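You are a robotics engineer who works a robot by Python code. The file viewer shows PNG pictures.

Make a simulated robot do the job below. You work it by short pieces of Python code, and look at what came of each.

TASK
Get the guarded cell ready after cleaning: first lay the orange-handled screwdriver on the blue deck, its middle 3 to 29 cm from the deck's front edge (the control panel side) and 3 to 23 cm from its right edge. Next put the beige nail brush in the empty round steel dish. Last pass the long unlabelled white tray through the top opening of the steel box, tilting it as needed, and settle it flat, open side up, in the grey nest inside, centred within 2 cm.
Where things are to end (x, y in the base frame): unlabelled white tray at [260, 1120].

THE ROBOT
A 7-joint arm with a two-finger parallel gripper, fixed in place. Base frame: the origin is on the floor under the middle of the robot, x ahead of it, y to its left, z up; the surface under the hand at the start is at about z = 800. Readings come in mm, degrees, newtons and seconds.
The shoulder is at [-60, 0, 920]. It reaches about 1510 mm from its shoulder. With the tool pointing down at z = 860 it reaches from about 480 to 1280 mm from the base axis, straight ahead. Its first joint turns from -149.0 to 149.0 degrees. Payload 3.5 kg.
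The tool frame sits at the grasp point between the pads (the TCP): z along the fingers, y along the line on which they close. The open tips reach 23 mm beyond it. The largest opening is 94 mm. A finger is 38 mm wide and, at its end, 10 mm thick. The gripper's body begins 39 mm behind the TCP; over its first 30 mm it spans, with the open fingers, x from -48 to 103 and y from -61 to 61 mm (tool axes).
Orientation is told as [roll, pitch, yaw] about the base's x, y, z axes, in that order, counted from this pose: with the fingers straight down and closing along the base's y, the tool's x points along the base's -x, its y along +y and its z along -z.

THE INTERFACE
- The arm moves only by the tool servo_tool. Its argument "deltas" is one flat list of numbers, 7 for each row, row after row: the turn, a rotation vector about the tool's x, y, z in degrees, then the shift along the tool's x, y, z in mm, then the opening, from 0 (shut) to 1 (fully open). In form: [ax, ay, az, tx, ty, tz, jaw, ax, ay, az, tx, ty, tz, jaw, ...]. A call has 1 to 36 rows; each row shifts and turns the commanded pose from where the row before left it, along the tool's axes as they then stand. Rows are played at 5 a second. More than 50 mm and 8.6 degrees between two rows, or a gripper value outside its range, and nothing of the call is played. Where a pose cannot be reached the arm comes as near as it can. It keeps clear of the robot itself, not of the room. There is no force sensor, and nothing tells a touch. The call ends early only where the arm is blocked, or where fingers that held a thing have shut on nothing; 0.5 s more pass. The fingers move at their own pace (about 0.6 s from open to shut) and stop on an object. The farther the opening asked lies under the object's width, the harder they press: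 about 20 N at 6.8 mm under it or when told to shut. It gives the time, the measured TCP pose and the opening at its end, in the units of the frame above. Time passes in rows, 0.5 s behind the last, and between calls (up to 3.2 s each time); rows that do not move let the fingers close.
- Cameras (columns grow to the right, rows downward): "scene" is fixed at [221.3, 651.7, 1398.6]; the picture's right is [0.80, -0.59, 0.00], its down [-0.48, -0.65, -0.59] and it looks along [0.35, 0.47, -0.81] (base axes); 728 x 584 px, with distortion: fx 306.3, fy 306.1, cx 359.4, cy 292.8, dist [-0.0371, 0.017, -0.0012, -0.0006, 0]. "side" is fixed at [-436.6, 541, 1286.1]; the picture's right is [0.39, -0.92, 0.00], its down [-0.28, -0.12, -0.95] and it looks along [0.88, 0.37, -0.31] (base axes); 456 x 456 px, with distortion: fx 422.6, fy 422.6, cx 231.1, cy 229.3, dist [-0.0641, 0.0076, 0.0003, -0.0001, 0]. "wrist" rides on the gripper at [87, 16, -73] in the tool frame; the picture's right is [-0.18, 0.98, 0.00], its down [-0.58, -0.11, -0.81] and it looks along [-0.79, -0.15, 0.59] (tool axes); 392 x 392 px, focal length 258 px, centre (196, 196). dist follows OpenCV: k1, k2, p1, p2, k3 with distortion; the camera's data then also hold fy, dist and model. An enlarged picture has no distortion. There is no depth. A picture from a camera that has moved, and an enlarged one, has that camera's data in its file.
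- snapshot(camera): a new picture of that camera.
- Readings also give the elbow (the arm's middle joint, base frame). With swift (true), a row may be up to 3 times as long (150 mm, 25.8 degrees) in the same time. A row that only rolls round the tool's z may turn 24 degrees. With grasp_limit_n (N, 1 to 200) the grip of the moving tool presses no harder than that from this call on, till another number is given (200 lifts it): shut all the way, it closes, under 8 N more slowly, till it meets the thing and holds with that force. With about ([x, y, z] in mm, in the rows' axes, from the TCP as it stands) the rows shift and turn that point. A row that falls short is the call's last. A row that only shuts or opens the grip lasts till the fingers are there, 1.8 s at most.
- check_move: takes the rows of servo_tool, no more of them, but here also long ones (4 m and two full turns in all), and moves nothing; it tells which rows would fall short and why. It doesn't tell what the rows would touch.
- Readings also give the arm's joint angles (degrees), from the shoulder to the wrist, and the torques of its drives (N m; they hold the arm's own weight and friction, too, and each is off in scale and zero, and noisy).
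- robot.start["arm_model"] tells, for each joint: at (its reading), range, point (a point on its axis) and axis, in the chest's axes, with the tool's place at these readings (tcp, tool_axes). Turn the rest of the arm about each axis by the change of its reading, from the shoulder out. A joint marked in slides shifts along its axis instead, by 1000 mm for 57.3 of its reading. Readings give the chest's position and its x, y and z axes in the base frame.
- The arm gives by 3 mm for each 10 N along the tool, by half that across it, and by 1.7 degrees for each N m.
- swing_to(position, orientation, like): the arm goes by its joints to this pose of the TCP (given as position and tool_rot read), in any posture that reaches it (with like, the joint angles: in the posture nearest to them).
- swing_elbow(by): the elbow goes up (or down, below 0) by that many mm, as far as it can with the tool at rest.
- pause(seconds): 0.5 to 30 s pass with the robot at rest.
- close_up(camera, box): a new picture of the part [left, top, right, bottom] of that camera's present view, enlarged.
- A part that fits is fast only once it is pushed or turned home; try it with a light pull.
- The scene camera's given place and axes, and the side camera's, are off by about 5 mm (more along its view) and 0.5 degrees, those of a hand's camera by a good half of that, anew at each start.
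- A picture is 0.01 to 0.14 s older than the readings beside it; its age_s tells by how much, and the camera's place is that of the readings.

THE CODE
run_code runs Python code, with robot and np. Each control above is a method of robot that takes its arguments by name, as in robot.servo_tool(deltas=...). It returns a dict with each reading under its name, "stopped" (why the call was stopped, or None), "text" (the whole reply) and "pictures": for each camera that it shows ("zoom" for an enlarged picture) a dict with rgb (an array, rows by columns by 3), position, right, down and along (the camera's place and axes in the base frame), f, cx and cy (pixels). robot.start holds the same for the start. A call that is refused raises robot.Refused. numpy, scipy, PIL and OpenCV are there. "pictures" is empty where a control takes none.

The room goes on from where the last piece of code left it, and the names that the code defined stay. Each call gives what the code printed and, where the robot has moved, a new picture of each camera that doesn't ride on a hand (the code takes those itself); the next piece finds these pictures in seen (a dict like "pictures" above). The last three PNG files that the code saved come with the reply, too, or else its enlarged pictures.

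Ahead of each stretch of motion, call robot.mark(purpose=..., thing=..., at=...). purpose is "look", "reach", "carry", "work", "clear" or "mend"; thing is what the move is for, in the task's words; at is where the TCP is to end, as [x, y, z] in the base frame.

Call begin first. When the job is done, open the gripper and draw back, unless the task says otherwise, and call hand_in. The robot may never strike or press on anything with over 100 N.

Request:
begin()

```text
The code runs in /workdir/runs/start0.
t: 0.0
position: [713.8, 833.9, 1108.0]
tool_rot: [-0.1, -0.1, 0.0]
width: 94.2
joint angles: [-47.0, 107.6, 17.2, 20.2, 0.0, -107.6, 47.0]
joint torques: [-0.81, 45.2, 11.48, 7.12, -0.14, 0.76, -0.39]
elbow: [647.9, 760.9, 1250.5]
chest position: [-59.6, 2.2, 919.6]
chest axes: [[1.0, 0.0004, 0.0002], [-0.0004, 1.0, -0.0016], [-0.0002, 0.0016, 1.0]]
at 0 s; pictures: scene, side
```

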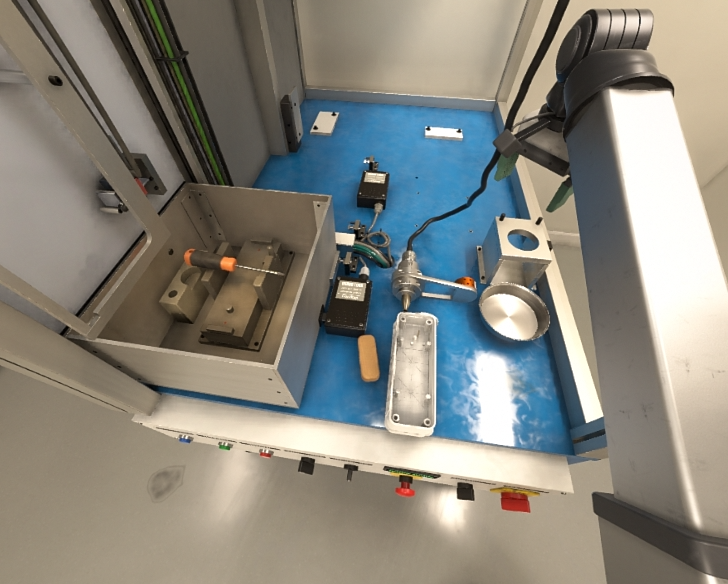

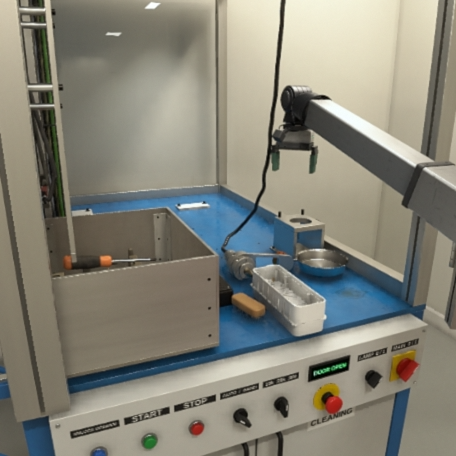

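```python
import numpy as np, cv2, json
from PIL import Image
s=robot.start
for k,v in s.items():
    if k!='pictures': print(k, v)
for k,v in s['pictures'].items():
    print(k,{a:b for a,b in v.items() if a!='rgb'})
z=robot.close_up(camera='scene',box=[60,160,360,430])
z=robot.close_up(camera='scene',box=[320,220,600,470])
w=robot.snapshot(camera='wrist')
print(w['text'])
```

```text
stopped None
text t: 0.0
position: [713.8, 833.9, 1108.0]
tool_rot: [-0.1, -0.1, 0.0]
width: 94.2
joint angles: [-47.0, 107.6, 17.2, 20.2, 0.0, -107.6, 47.0]
joint torques: [-0.81, 45.2, 11.48, 7.12, -0.14, 0.76, -0.39]
elbow: [647.9, 760.9, 1250.5]
chest position: [-59.6, 2.2, 919.6]
chest axes: [[1.0, 0.0004, 0.0002], [-0.0004, 1.0, -0.0016], [-0.0002, 0.0016, 1.0]]
t 0.0
position [713.8, 833.9, 1108.0]
tool_rot [-0.1, -0.1, 0.0]
width 94.2
joint angles [-47.0, 107.6, 17.2, 20.2, 0.0, -107.6, 47.0]
joint torques [-0.81, 45.2, 11.48, 7.12, -0.14, 0.76, -0.39]
elbow [647.9, 760.9, 1250.5]
chest position [-59.6, 2.2, 919.6]
chest axes [[1.0, 0.0004, 0.0002], [-0.0004, 1.0, -0.0016], [-0.0002, 0.0016, 1.0]]
arm_model {'at': [-47.04, 107.64, 17.2, 20.2, 0.02, -107.61, 47.03], 'range': [[-147.0, 147.0], [38.0, 138.0], [0.0, 23.0], [0.0, 23.0], [-164.0, 164.0], [-115.0, 115.0], [-172.0, 172.0]], 'point': [[0.2, -1.2, -129.1], [0.2, -1.4, 0.9], [468.1, 500.5, 219.8], [710.1, 760.1, 333.1], [710.1, 760.1, 333.1], [775.0, 829.8, 363.5], [775.0, 830.0, 298.5]], 'axis': [[-0.0002, 0.0016, -1.0], [0.7318, -0.6815, -0.0012], [0.6496, 0.6969, 0.3039], [0.6496, 0.6969, 0.3039], [0.6496, 0.6969, 0.3039], [0.7319, -0.6815, -0.0016], [-0.0001, 0.0021, -1.0]], 'slides': [False, False, True, True, False, False, False], 'tcp': [775.0, 830.2, 191.5], 'tool_axes': [[-1.0, -0.0003, 0.0001], [-0.0003, 1.0, 0.0021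], [-0.0001, 0.0021, -1.0]]}
scene {'position': array([ 221.3,  651.7, 1398.6]), 'right': array([ 0.8047, -0.5936,  0.    ]), 'down': array([-0.4794, -0.6499, -0.5897]), 'along': array([ 0.3501,  0.4746, -0.8076]), 'f': 306.3, 'cx': 359.4, 'cy': 292.8, 'fy': 306.1, 'dist': array([-0.0371,  0.017 , -0.0012, -0.0006,  0.    ]), 'model': 'radial', 'age_s': 0.043}
wrist {'position': array([ 626.1,  849.7, 1181.2]), 'right': array([ 1.824e-01,  9.832e-01, -4.000e-04]), 'down': array([ 0.5804, -0.1074,  0.8072]), 'along': array([ 0.7936, -0.1475, -0.5903]), 'f': 257.7, 'cx': 196.0, 'cy': 196.0, 'age_s': 0.04}
side {'position': array([-436.6,  541. , 1286.1]), 'right': array([ 0.3878, -0.9217,  0.    ]), 'down': array([-0.2822, -0.1187, -0.952 ]), 'along': array([ 0.8775,  0.3692, -0.3062]), 'f': 422.6, 'cx': 231.1, 'cy': 229.3, 'fy': 422.6, 'dist': array([-0.0641,  0.0076,  0.0003, -0.0001,  0.    ]), 'model': 'radial', 'age_s': 0.029}
taken
at 0 s; pictures: 002_zoom.png, 003_zoom.png
```

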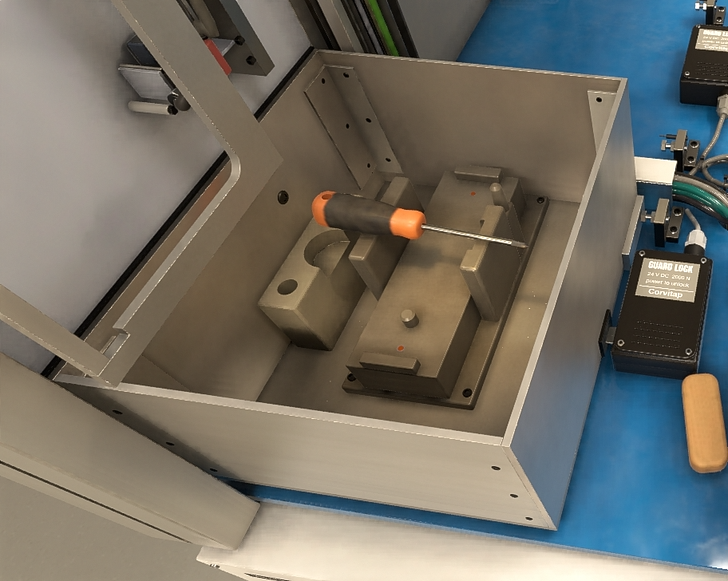

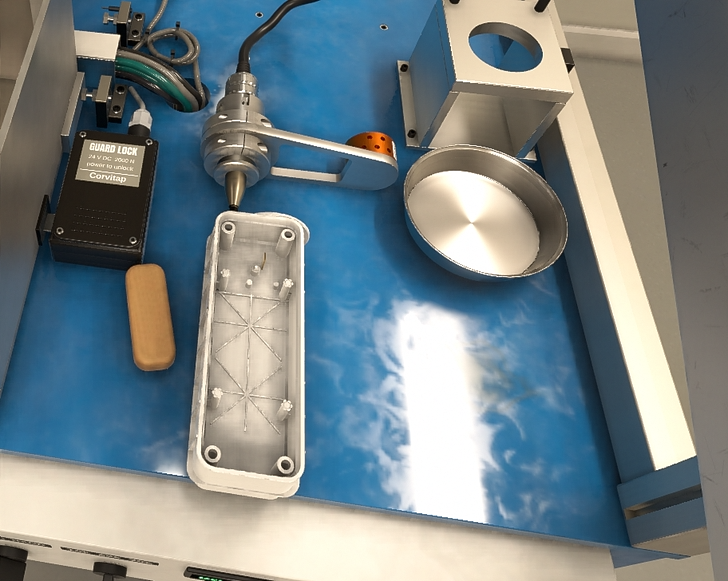

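```python
def sv(p,name,sc=1):
    im=Image.fromarray(p['rgb'] if isinstance(p,dict) else p)
    if sc!=1: im=im.resize((int(im.width*sc),int(im.height*sc)),Image.LANCZOS)
    im.save(name)
sv(w['pictures']['wrist'],'w0.png',2.5)
z1=robot.close_up(camera='side',box=[20,170,240,390])['pictures']['zoom']
z2=robot.close_up(camera='side',box=[200,170,420,390])['pictures']['zoom']
sv(z1,'z1.png',2);sv(z2,'z2.png',2)
print({a:b for a,b in z1.items() if a!='rgb'},z1['rgb'].shape)
```

```text
{'position': array([-436.6,  541. , 1286.1]), 'right': array([ 0.3878, -0.9217,  0.    ]), 'down': array([-0.2822, -0.1187, -0.952 ]), 'along': array([ 0.8775,  0.3692, -0.3062]), 'f': 854.8, 'cx': 437.8, 'cy': 122.3, 'age_s': 0.046} (456, 456, 3)
at 0 s; pictures: w0.png, z1.png, z2.png
```

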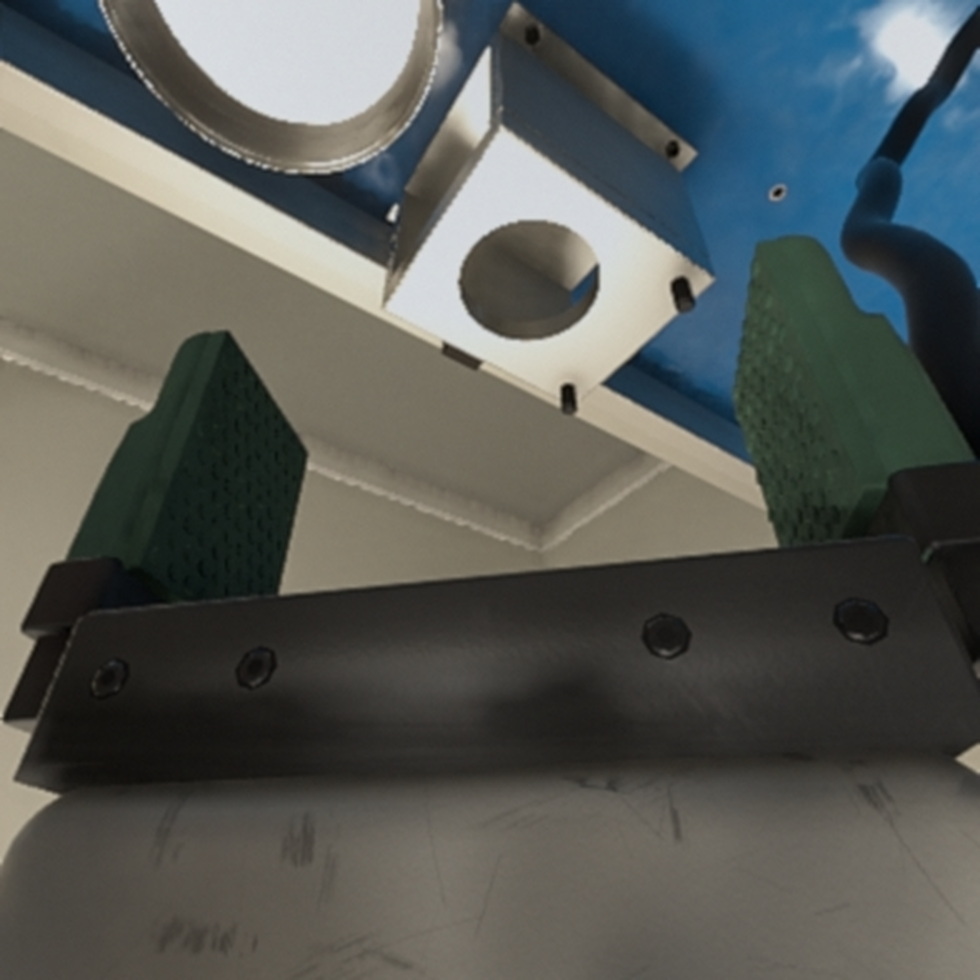

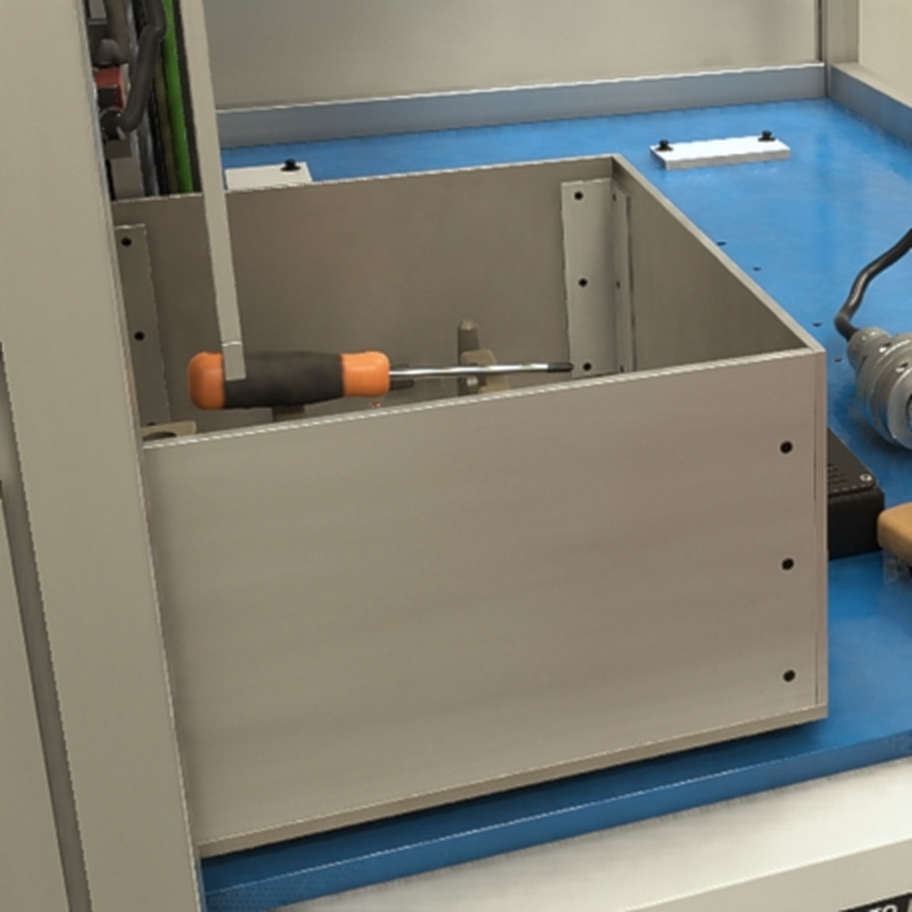

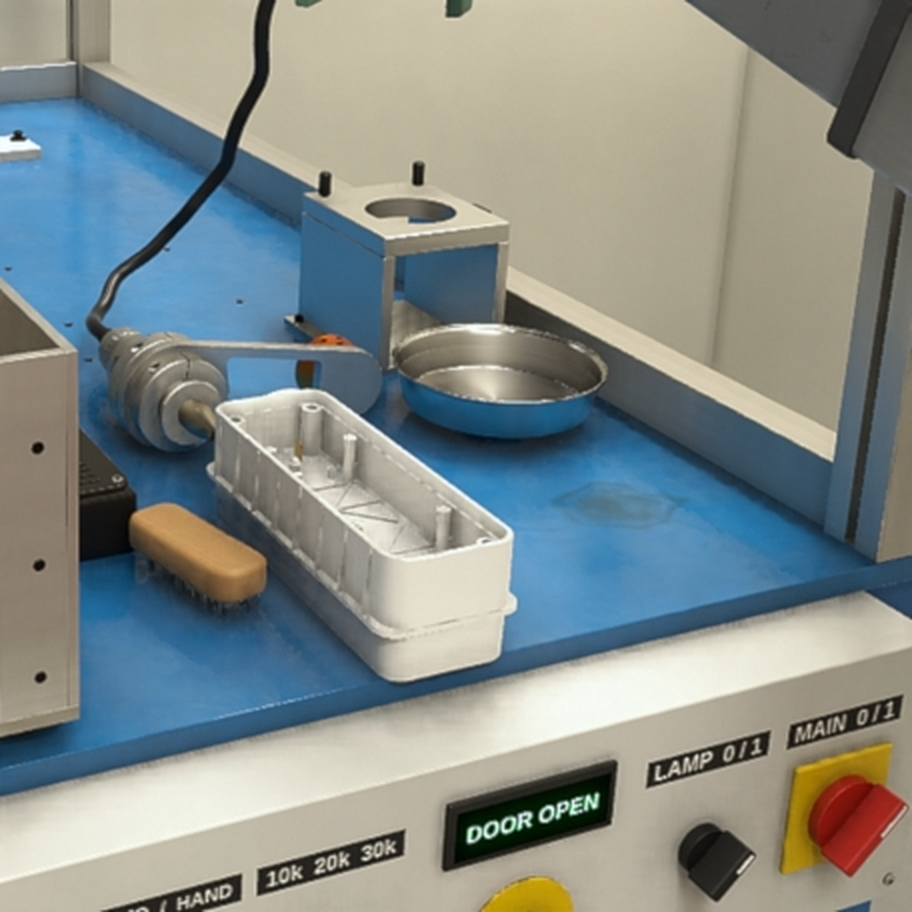

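```python
def ray(p,u,v):
    fx=p['f']; fy=p.get('fy',fx)
    if 'dist' in p:
        K=np.array([[fx,0,p['cx']],[0,fy,p['cy']],[0,0,1]])
        x,y=cv2.undistortPoints(np.array([[[u,v]]],float),K,np.array(p['dist'],float))[0,0]
    else: x,y=(u-p['cx'])/fx,(v-p['cy'])/fy
    d=np.array(p['along'])+x*np.array(p['right'])+y*np.array(p['down'])
    return np.array(p['position'],float),d/np.linalg.norm(d)
def onz(p,u,v,z):
    o,d=ray(p,u,v); return o+d*(z-o[2])/d[2]
def tri(*obs):
    A=np.zeros((3,3));b=np.zeros(3);R=[]
    for p,u,v in obs:
        o,d=ray(p,u,v);M=np.eye(3)-np.outer(d,d);A+=M;b+=M@o;R.append((o,M))
    X=np.linalg.solve(A,b)
    return X,[round(float(np.linalg.norm(M@(X-o))),1) for o,M in R]
def proj(p,X):
    X=np.atleast_2d(np.array(X,float))-np.array(p['position'])
    x=X@p['right'];y=X@p['down'];z=X@p['along']
    x=x/z;y=y/z
    if 'dist' in p:
        k1,k2,p1,p2,k3=p['dist'];r2=x*x+y*y;c=1+k1*r2+k2*r2**2+k3*r2**3
        x,y=x*c+2*p1*x*y+p2*(r2+2*x*x),y*c+p1*(r2+2*y*y)+2*p2*x*y
    return np.c_[p['cx']+p['f']*x,p['cy']+p.get('fy',p['f'])*y]
def zoom(cam,box): return robot.close_up(camera=cam,box=box)['pictures']['zoom']
def grid(p,name,sc=1.5,step=50):
    im=cv2.resize(p['rgb'],None,fx=sc,fy=sc,interpolation=cv2.INTER_CUBIC).copy()
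    H,W=p['rgb'].shape[:2]
    for u in range(0,W,step):
        for v in range(0,H,step):
            c=(int((u+.5)*sc),int((v+.5)*sc)); cv2.drawMarker(im,c,(255,0,255),cv2.MARKER_CROSS,5,1)
        cv2.putText(im,str(u),(int(u*sc),12),0,0.4,(255,255,0),1)
    for v in range(0,H,step): cv2.putText(im,str(v),(0,int(v*sc)+4),0,0.4,(255,255,0),1)
    Image.fromarray(im).save(name)
np.set_printoptions(precision=1,suppress=True)
A1=zoom('scene',[150,225,310,365]); sv(A1,'a1.png',1.5)
A2=zoom('scene',[0,0,360,360]); sv(A2,'a2.png',1.5)
A3=zoom('side',[0,0,300,300]); sv(A3,'a3.png',2)
for a in (A1,A2,A3): print(a['rgb'].shape,a['f'],a['cx'],a['cy'])
```

```text
(581, 728, 3) 1252.7 899.4 280.2
(581, 728, 3) 485.2 600.8 471.7
(456, 456, 3) 620.2 352.6 350.0
at 0 s; pictures: a1.png, a2.png, a3.png
```

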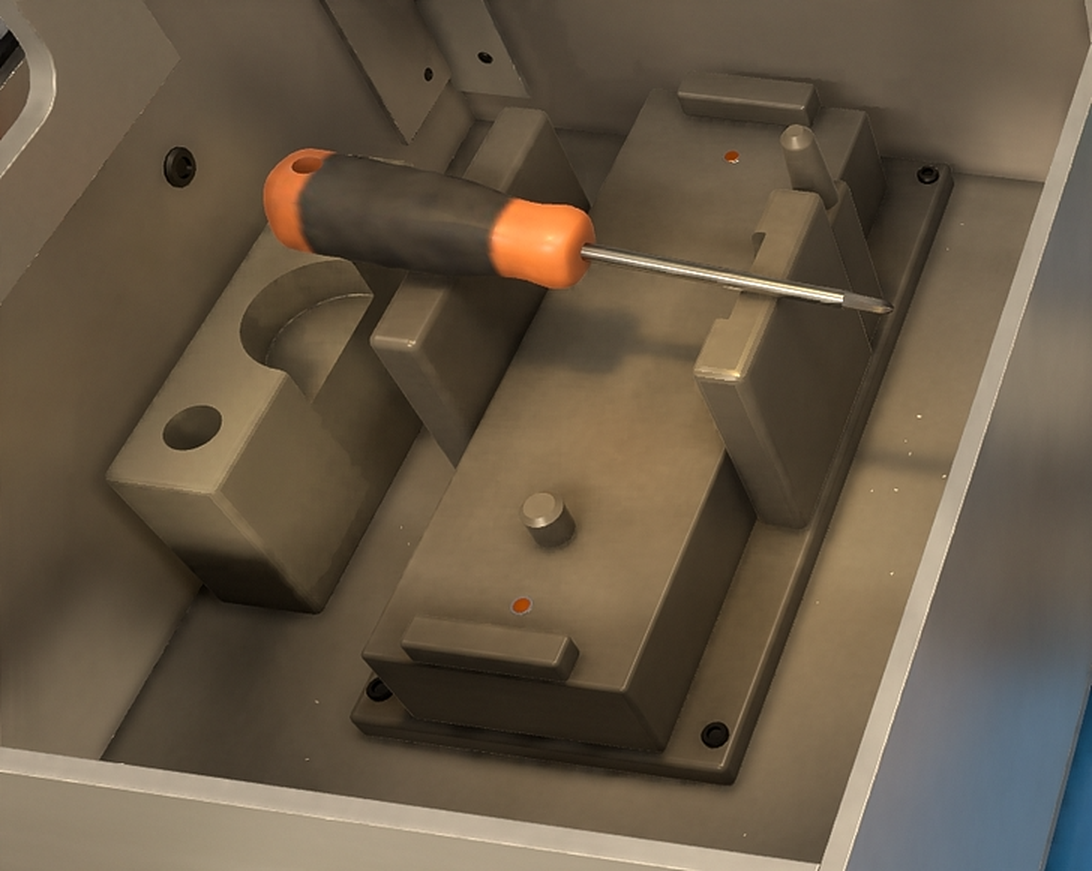

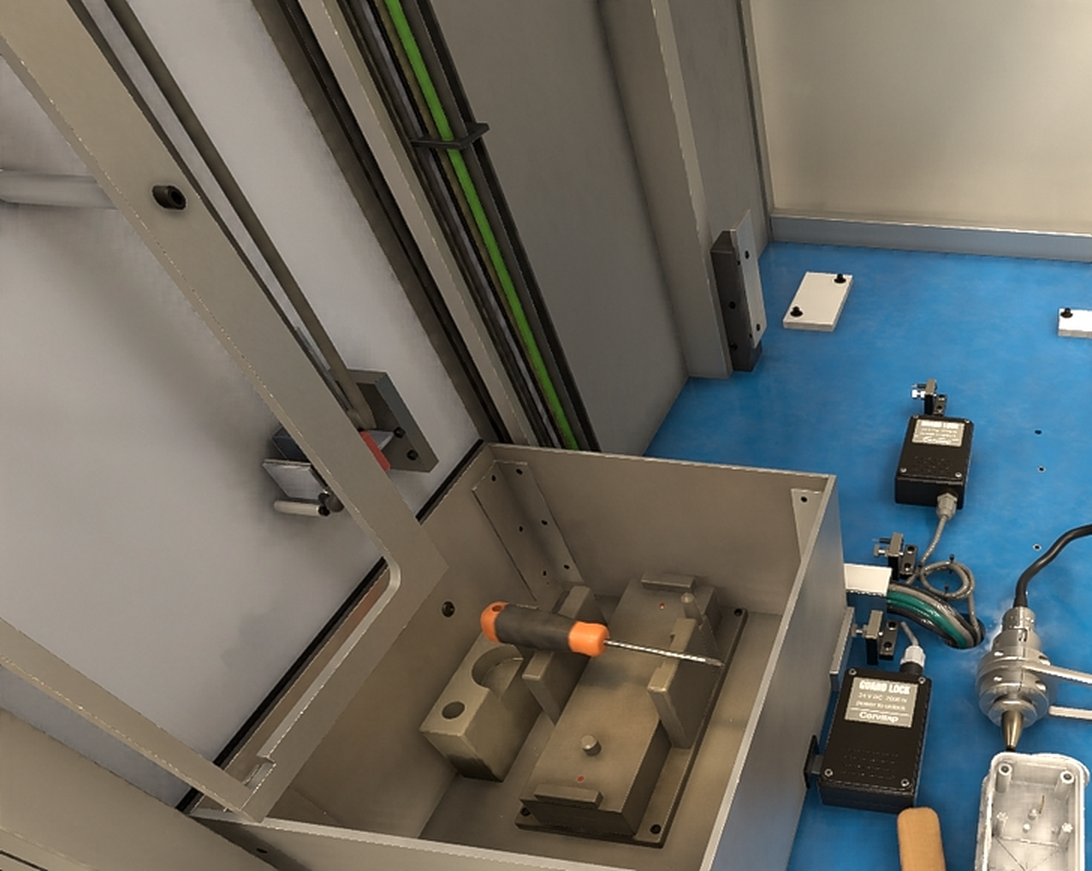

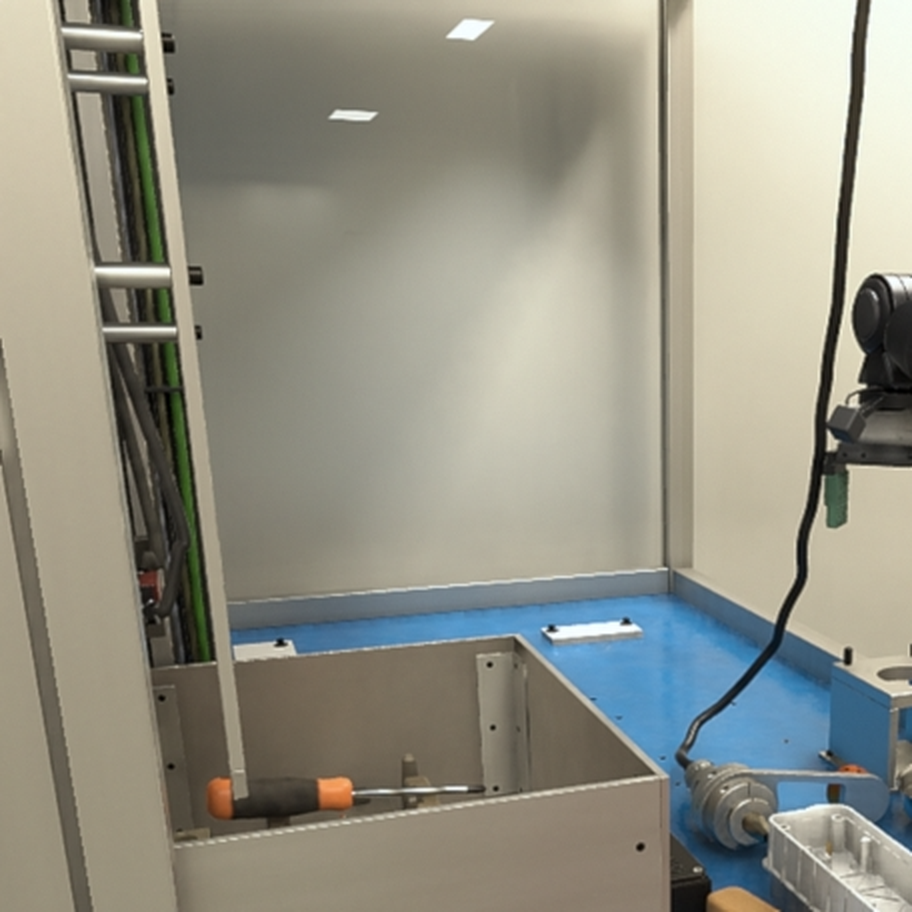

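```python
S1=zoom('scene',[60,160,360,430]); S2=zoom('scene',[320,220,600,470])
def P(p,u,v,sc=1): return (p,(u+.5)/sc-.5,(v+.5)/sc-.5)
pts={
'box FR top':[P(S1,507,446),P(z1,822,351,2)],
'box BR top':[P(S1,627,79),P(z1,618,155,2)],
'box FR bot':[P(S1,557,531),P(z1,826,717,2)],
'hole1':[P(S1,496,468),P(z1,786,447,2)],
'hole2':[P(S1,514,495),P(z1,787,564,2)],
'hole3':[P(S1,530,519),P(z1,789,676,2)],
'brk hole':[P(S1,599,99),P(z1,578,196,2)],
'sd tip':[P(A1,893,309,1.5),P(z1,572,367,2)],
'sd shaft start':[P(A1,584,251,1.5),P(z1,390,373,2)],
'sd end':[P(A1,266,193,1.5),P(z1,189,381,2)],
'pin top':[P(A1,797,136,1.5),P(z1,468,322,2)],
'stand pin':[P(S2,541,5),P(z2,418,172,2)],
'stand corner FL':[P(S2,456,82),P(z2,385,238,2)],
'stand corner FR':[P(S2,572,93),P(z2,508,224,2)],
'lid frame bottom front':[P(A2,260,822,1.5),P(z1,245,378,2)],
}
for k,o in pts.items():
    X,e=tri(*o);print(k,X,e)
B1=zoom('scene',[340,300,480,445]); sv(B1,'b1.png',1.5)
B2=zoom('side',[222,240,342,360]); sv(B2,'b2.png',2)
```

```text
box FR top [ 225.1  847.8 1001.6] [1.6, 1.6]
box BR top [ 496.1 1118.7 1001.3] [2.5, 2.5]
box FR bot [225.8 847.6 808.1] [1.2, 1.2]
hole1 [211.8 860.3 957.1] [1.5, 1.5]
hole2 [211.9 861.1 896.6] [1.6, 1.6]
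hole3 [212.  860.6 836. ] [1.1, 1.1]
brk hole [ 471.1 1135.1  978.3] [2.7, 2.7]
sd tip [ 334.7 1055.9  921. ] [1.7, 1.7]
sd shaft start [ 262.1 1125.8  934. ] [2.3, 2.3]
sd end [ 188. 1196.  947.] [3.2, 3.2]
pin top [ 341.4 1130.9  935.6] [1.9, 1.9]
stand pin [899.3 848.6 914.8] [2.2, 2.2]
stand corner FL [752.5 836.5 902.6] [1.6, 1.6]
stand corner FR [835.3 761.9 898.6] [2.0, 2.0]
lid frame bottom front [  44.7 1015.6 1030.4] [1.8, 1.8]
at 0 s; pictures: b1.png, b2.png
```

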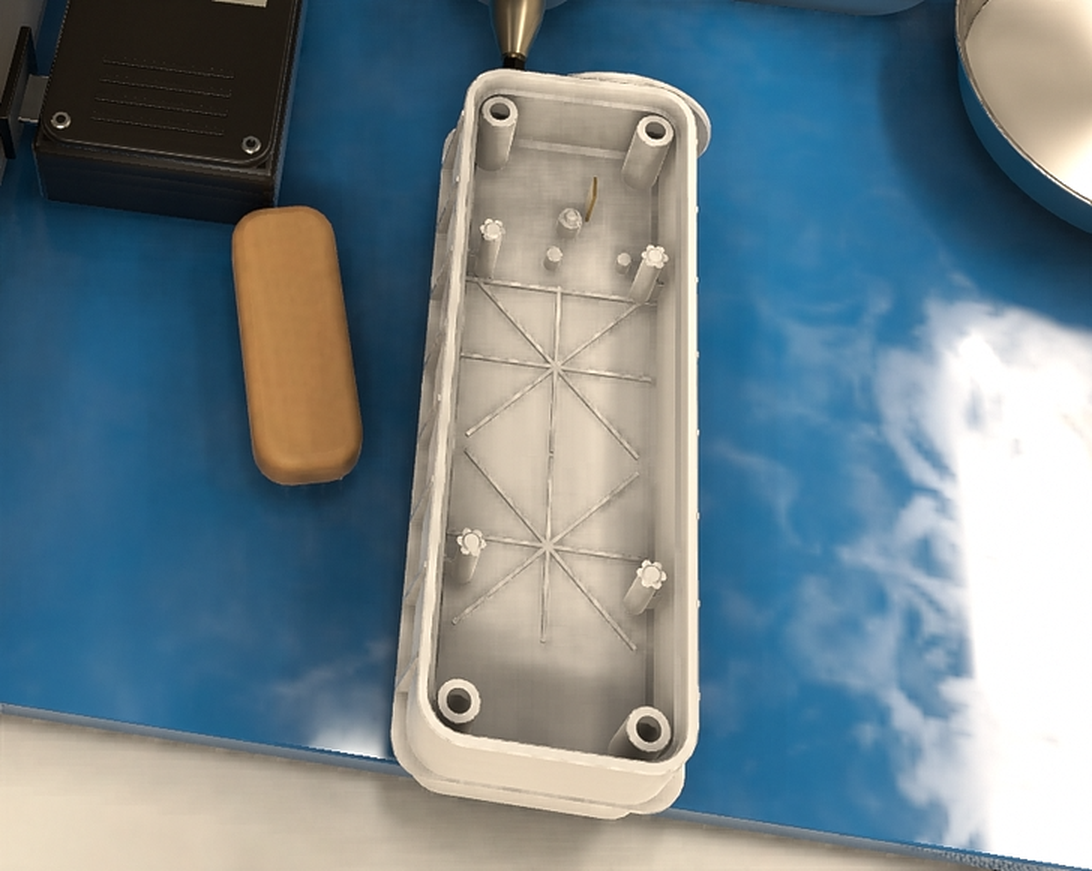

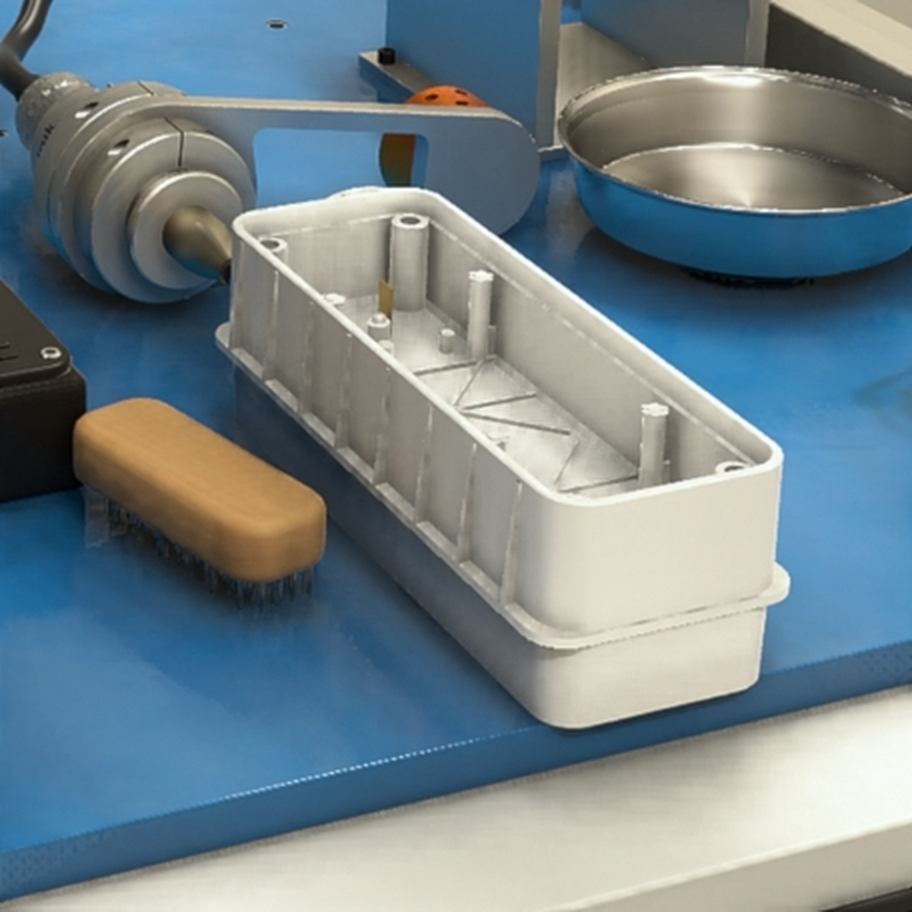

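```python
c45=np.sqrt(.5)
CA=np.array([c45,c45,0]);CB=np.array([-c45,c45,0]);CZ=np.array([0,0,1.])
C=np.c_[CA,CB,CZ]
def toc(X): return np.array(X)@C
def tob(X): return np.array(X,float)@C.T
for k,o in pts.items():
    X,e=tri(*o);print(k,toc(X),e)
p2={
'boss BL':[P(B1,499,109,1.5),P(B2,270,244,2)],
'boss BR':[P(B1,655,130,1.5),P(B2,410,220,2)],
'boss FR':[P(B1,647,730,1.5),P(B2,733,468,2)],
'star BR':[P(B1,655,256,1.5),P(B2,481,274,2)],
'star FR':[P(B1,651,574,1.5),P(B2,654,409,2)],
'star BL':[P(B1,492,230,1.5),P(B2,334,298,2)],
'star FL':[P(B1,472,541,1.5),P(B2,499,441,2)],
'mid pin':[P(B1,570,216,1.5),P(B2,378,319,2)],
'rib c':[P(B1,556,367,1.5),P(B2,457,408,2)],
}
for k,o in p2.items():
    X,e=tri(*o);print(k,toc(X),e)
print('deck front edge')
for u,v in [(0,703),(390,762),(670,808),(1000,852)]: print(toc(onz(*P(B1,u,v,1.5),800)))
for u,v in [(0,853),(500,730),(912,640)]: print(toc(onz(*P(B2,u,v,2),800)))
B3=zoom('scene',[470,260,630,490]); sv(B3,'b3.png',1.5)
B4=zoom('side',[280,200,456,376]); sv(B4,'b4.png',2)
B5=zoom('side',[230,60,360,190]); sv(B5,'b5.png',2)
```

```text
box FR top [ 758.6  440.3 1001.6] [1.6, 1.6]
box BR top [1141.9  440.3 1001.3] [2.5, 2.5]
box FR bot [759.  439.7 808.1] [1.2, 1.2]
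hole1 [758.  458.5 957.1] [1.5, 1.5]
hole2 [758.7 459.  896.6] [1.6, 1.6]
hole3 [758.5 458.6 836. ] [1.1, 1.1]
brk hole [1135.7  469.6  978.3] [2.7, 2.7]
sd tip [983.2 510.  921. ] [1.7, 1.7]
sd shaft start [981.4 610.8 934. ] [2.3, 2.3]
sd end [978.6 712.8 947. ] [3.2, 3.2]
pin top [1041.1  558.3  935.6] [1.9, 1.9]
stand pin [1235.9  -35.8  914.8] [2.2, 2.2]
stand corner FL [1123.6   59.4  902.6] [1.6, 1.6]
stand corner FR [1129.4  -51.9  898.6] [2.0, 2.0]
lid frame bottom front [ 749.8  686.6 1030.4] [1.8, 1.8]
boss BL [953.6 263.  859.4] [2.7, 2.7]
boss BR [953.9 209.7 859. ] [2.1, 2.1]
boss FR [756.9 209.7 860.2] [1.1, 1.1]
star BR [905.7 209.  858.8] [1.9, 1.9]
star FR [801.2 208.5 858.1] [1.7, 1.7]
star BL [906.7 262.4 859.3] [2.3, 2.3]
star FL [802.9 260.9 857.2] [2.4, 2.4]
mid pin [927.9 234.6 837.7] [2.1, 2.1]
rib c [874.2 235.1 830.2] [3.0, 3.0]
deck front edge
[750.9 401.5 800. ]
[751.9 278.4 800. ]
[751.6 192.7 800. ]
[754.1  94.4 800. ]
[743.  438.1 800. ]
[745. 288. 800.]
[741.6 152.2 800. ]
at 0 s; pictures: b3.png, b4.png, b5.png
```

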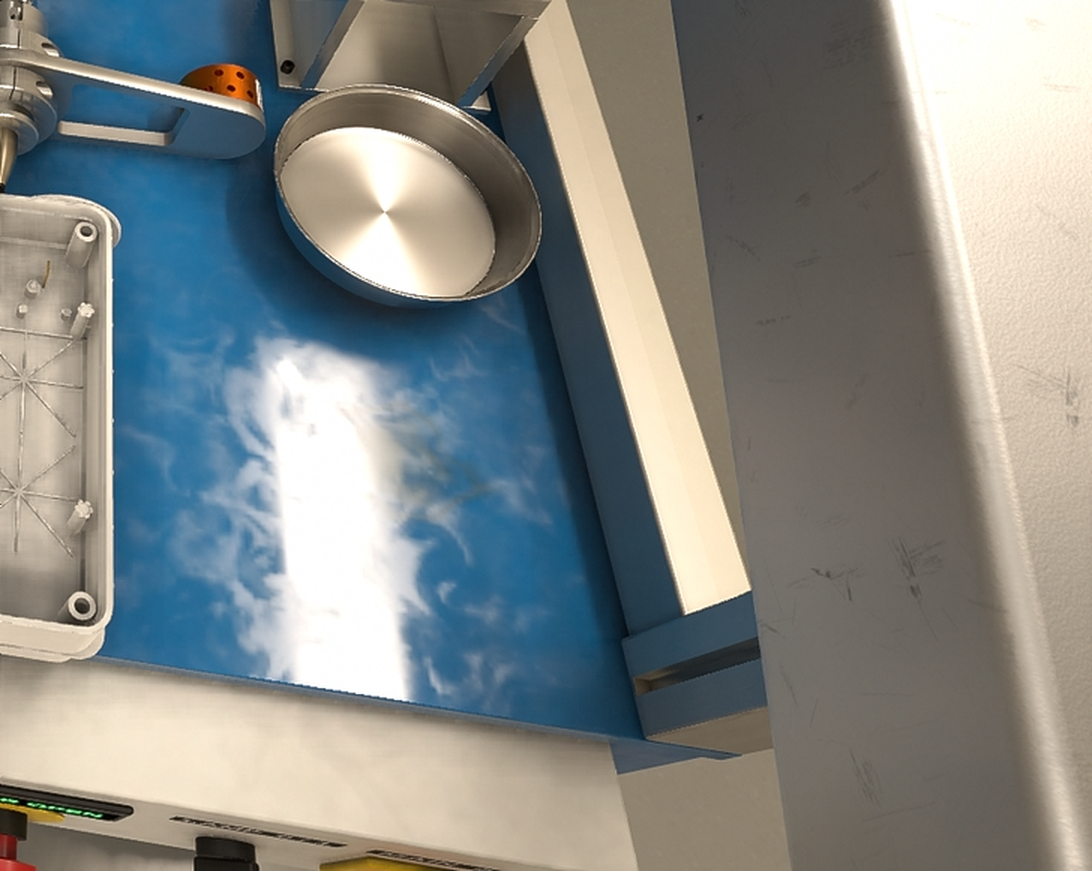

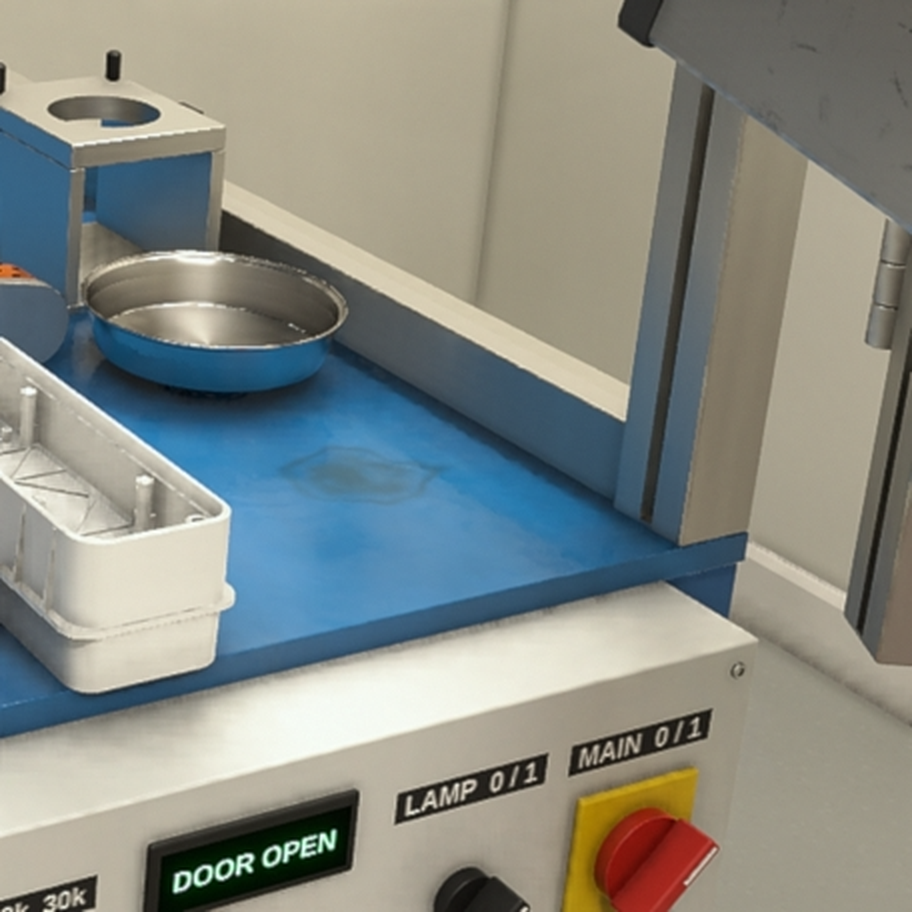

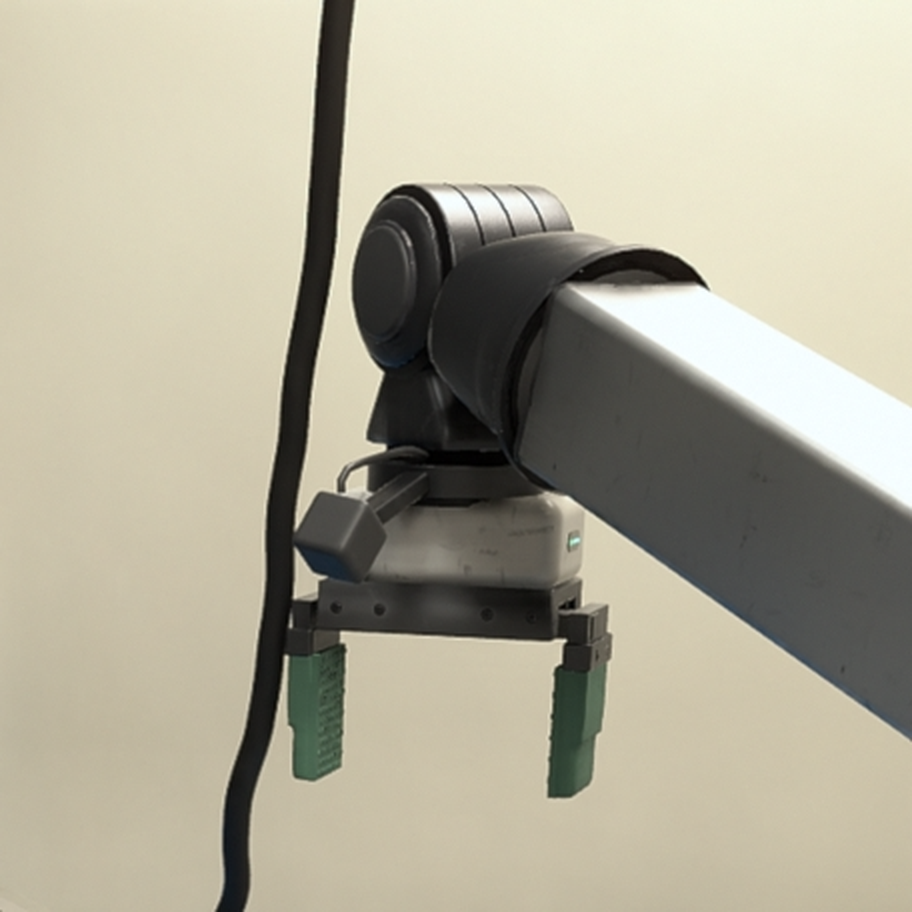

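```python
def ona(p,u,v,a):
    o,d=ray(p,u,v);o=toc(o);d=toc(d);return o+d*(a-o[0])/d[0]
def onb(p,u,v,b):
    o,d=ray(p,u,v);o=toc(o);d=toc(d);return o+d*(b-o[1])/d[1]
def cz(p,u,v,z): return toc(onz(p,u,v,z))
print('right wall top corners')
for z in (918,922):
  for u,v in [(696,372),(741,377),(772,190),(820,195)]: print(z,cz(*P(A1,u,v,1.5),z))
  print('left wall top')
  for u,v in [(371,338),(415,343),(503,108),(547,112)]: print(z,cz(*P(A1,u,v,1.5),z))
X=cz(*P(A1,741,377,1.5),921)
print('wall foot',ona(*P(A1,805,528,1.5),X[0]),onb(*P(A1,805,528,1.5),X[1]))
X=cz(*P(A1,415,343,1.5),921)
print('left wall meets block',ona(*P(A1,475,428,1.5),X[0]),onb(*P(A1,475,428,1.5),X[1]),onb(*P(A1,364,657,1.5),X[1]))
for z in (850,855,860,865,870):
    print(z,[cz(*P(A1,u,v,1.5),z)[:2] for u,v in [(364,657),(626,691),(866,112),(655,88),(521,605),(731,156),(551,532)]])
print('post', toc(tri(P(B3,645,738,1.5),P(B4,680,545,2))[0]), toc(tri(P(B3,738,756,1.5),P(B4,746,532,2))[0]))
print('dish')
for z in (835,840,845):
  for p,sc,L in ((B3,1.5,[(274,165),(375,84),(542,222),(440,301),(320,255),(480,125)]),(B4,2,[(82,290),(195,251),(348,308),(235,349),(130,333),(300,268)])):
    Q=np.array([cz(*P(p,u,v,sc),z)[:2] for u,v in L])
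    c=np.linalg.lstsq(np.c_[2*Q,np.ones(len(Q))],(Q**2).sum(1),rcond=None)[0]
    print(z,c[:2],np.sqrt(c[2]+c[:2]@c[:2]))
print('dish centre',toc(tri(P(B3,385,211,1.5),P(B2,745,197,2))[0]))
D1=zoom('scene',[440,0,728,260]); sv(D1,'d1.png',1.5)
D2=zoom('side',[256,70,456,270]); sv(D2,'d2.png',2)
D3=zoom('scene',[400,200,728,584]); sv(D3,'d3.png',1.5)
```

```text
right wall top corners
918 [952.  568.1 918. ]
918 [952.3 553.1 918. ]
918 [1032.5  570.1  918. ]
918 [1032.8  552.9  918. ]
left wall top
918 [949.6 678.2 918. ]
918 [949.8 663.1 918. ]
918 [1056.7  679.2  918. ]
918 [1057.2  662.7  918. ]
922 [949.3 566.  922. ]
922 [949.5 551.  922. ]
922 [1029.1  567.9  922. ]
922 [1029.3  550.8  922. ]
left wall top
922 [946.9 675.1 922. ]
922 [947.  660.1 922. ]
922 [1053.1  676.1  922. ]
922 [1053.5  659.7  922. ]
wall foot [950.2 551.9 832. ] [949.7 551.5 832.8]
left wall meets block [947.7 658.8 874.4] [949.6 660.8 871.3] [861.1 660.8 867. ]
850 [array([868.9, 672.2]), array([869.8, 581.8]), array([1139. ,  583.9]), array([1139.4,  674.7]), array([895.5, 628.9]), array([1106.8,  630.2]), array([924.9, 630.5])]
855 [array([866.6, 668.9]), array([867.5, 579.2]), array([1134.2,  581.3]), array([1134.7,  671.3]), array([893., 626.]), array([1102.3,  627.2]), array([922.1, 627.5])]
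860 [array([864.3, 665.5]), array([865.2, 576.7]), array([1129.5,  578.8]), array([1129.9,  667.9]), array([890.5, 623. ]), array([1097.8,  624.3]), array([919.3, 624.6])]
865 [array([862. , 662.2]), array([862.9, 574.2]), array([1124.7,  576.2]), array([1125.2,  664.6]), array([887.9, 620. ]), array([1093.4,  621.3]), array([916.5, 621.6])]
870 [array([859.7, 658.8]), array([860.6, 571.6]), array([1120. ,  573.7]), array([1120.4,  661.2]), array([885.4, 617.1]), array([1088.9,  618.3]), array([913.6, 618.6])]
post [755.2 -68.3 792. ] [ 754.1 -109.8  791.2]
dish
835 [1029.3   21.8] 75.99436934896507
835 [1024.1   19.4] 76.03615780714304
840 [1025.6   24.3] 75.32018225395412
840 [1013.5   26.8] 75.19337175297119
845 [1022.    26.8] 74.64599515894955
845 [1003.    34.3] 74.35058569880272
dish centre [1027.8   21.5  808.3]
at 0 s; pictures: d1.png, d2.png, d3.png
```

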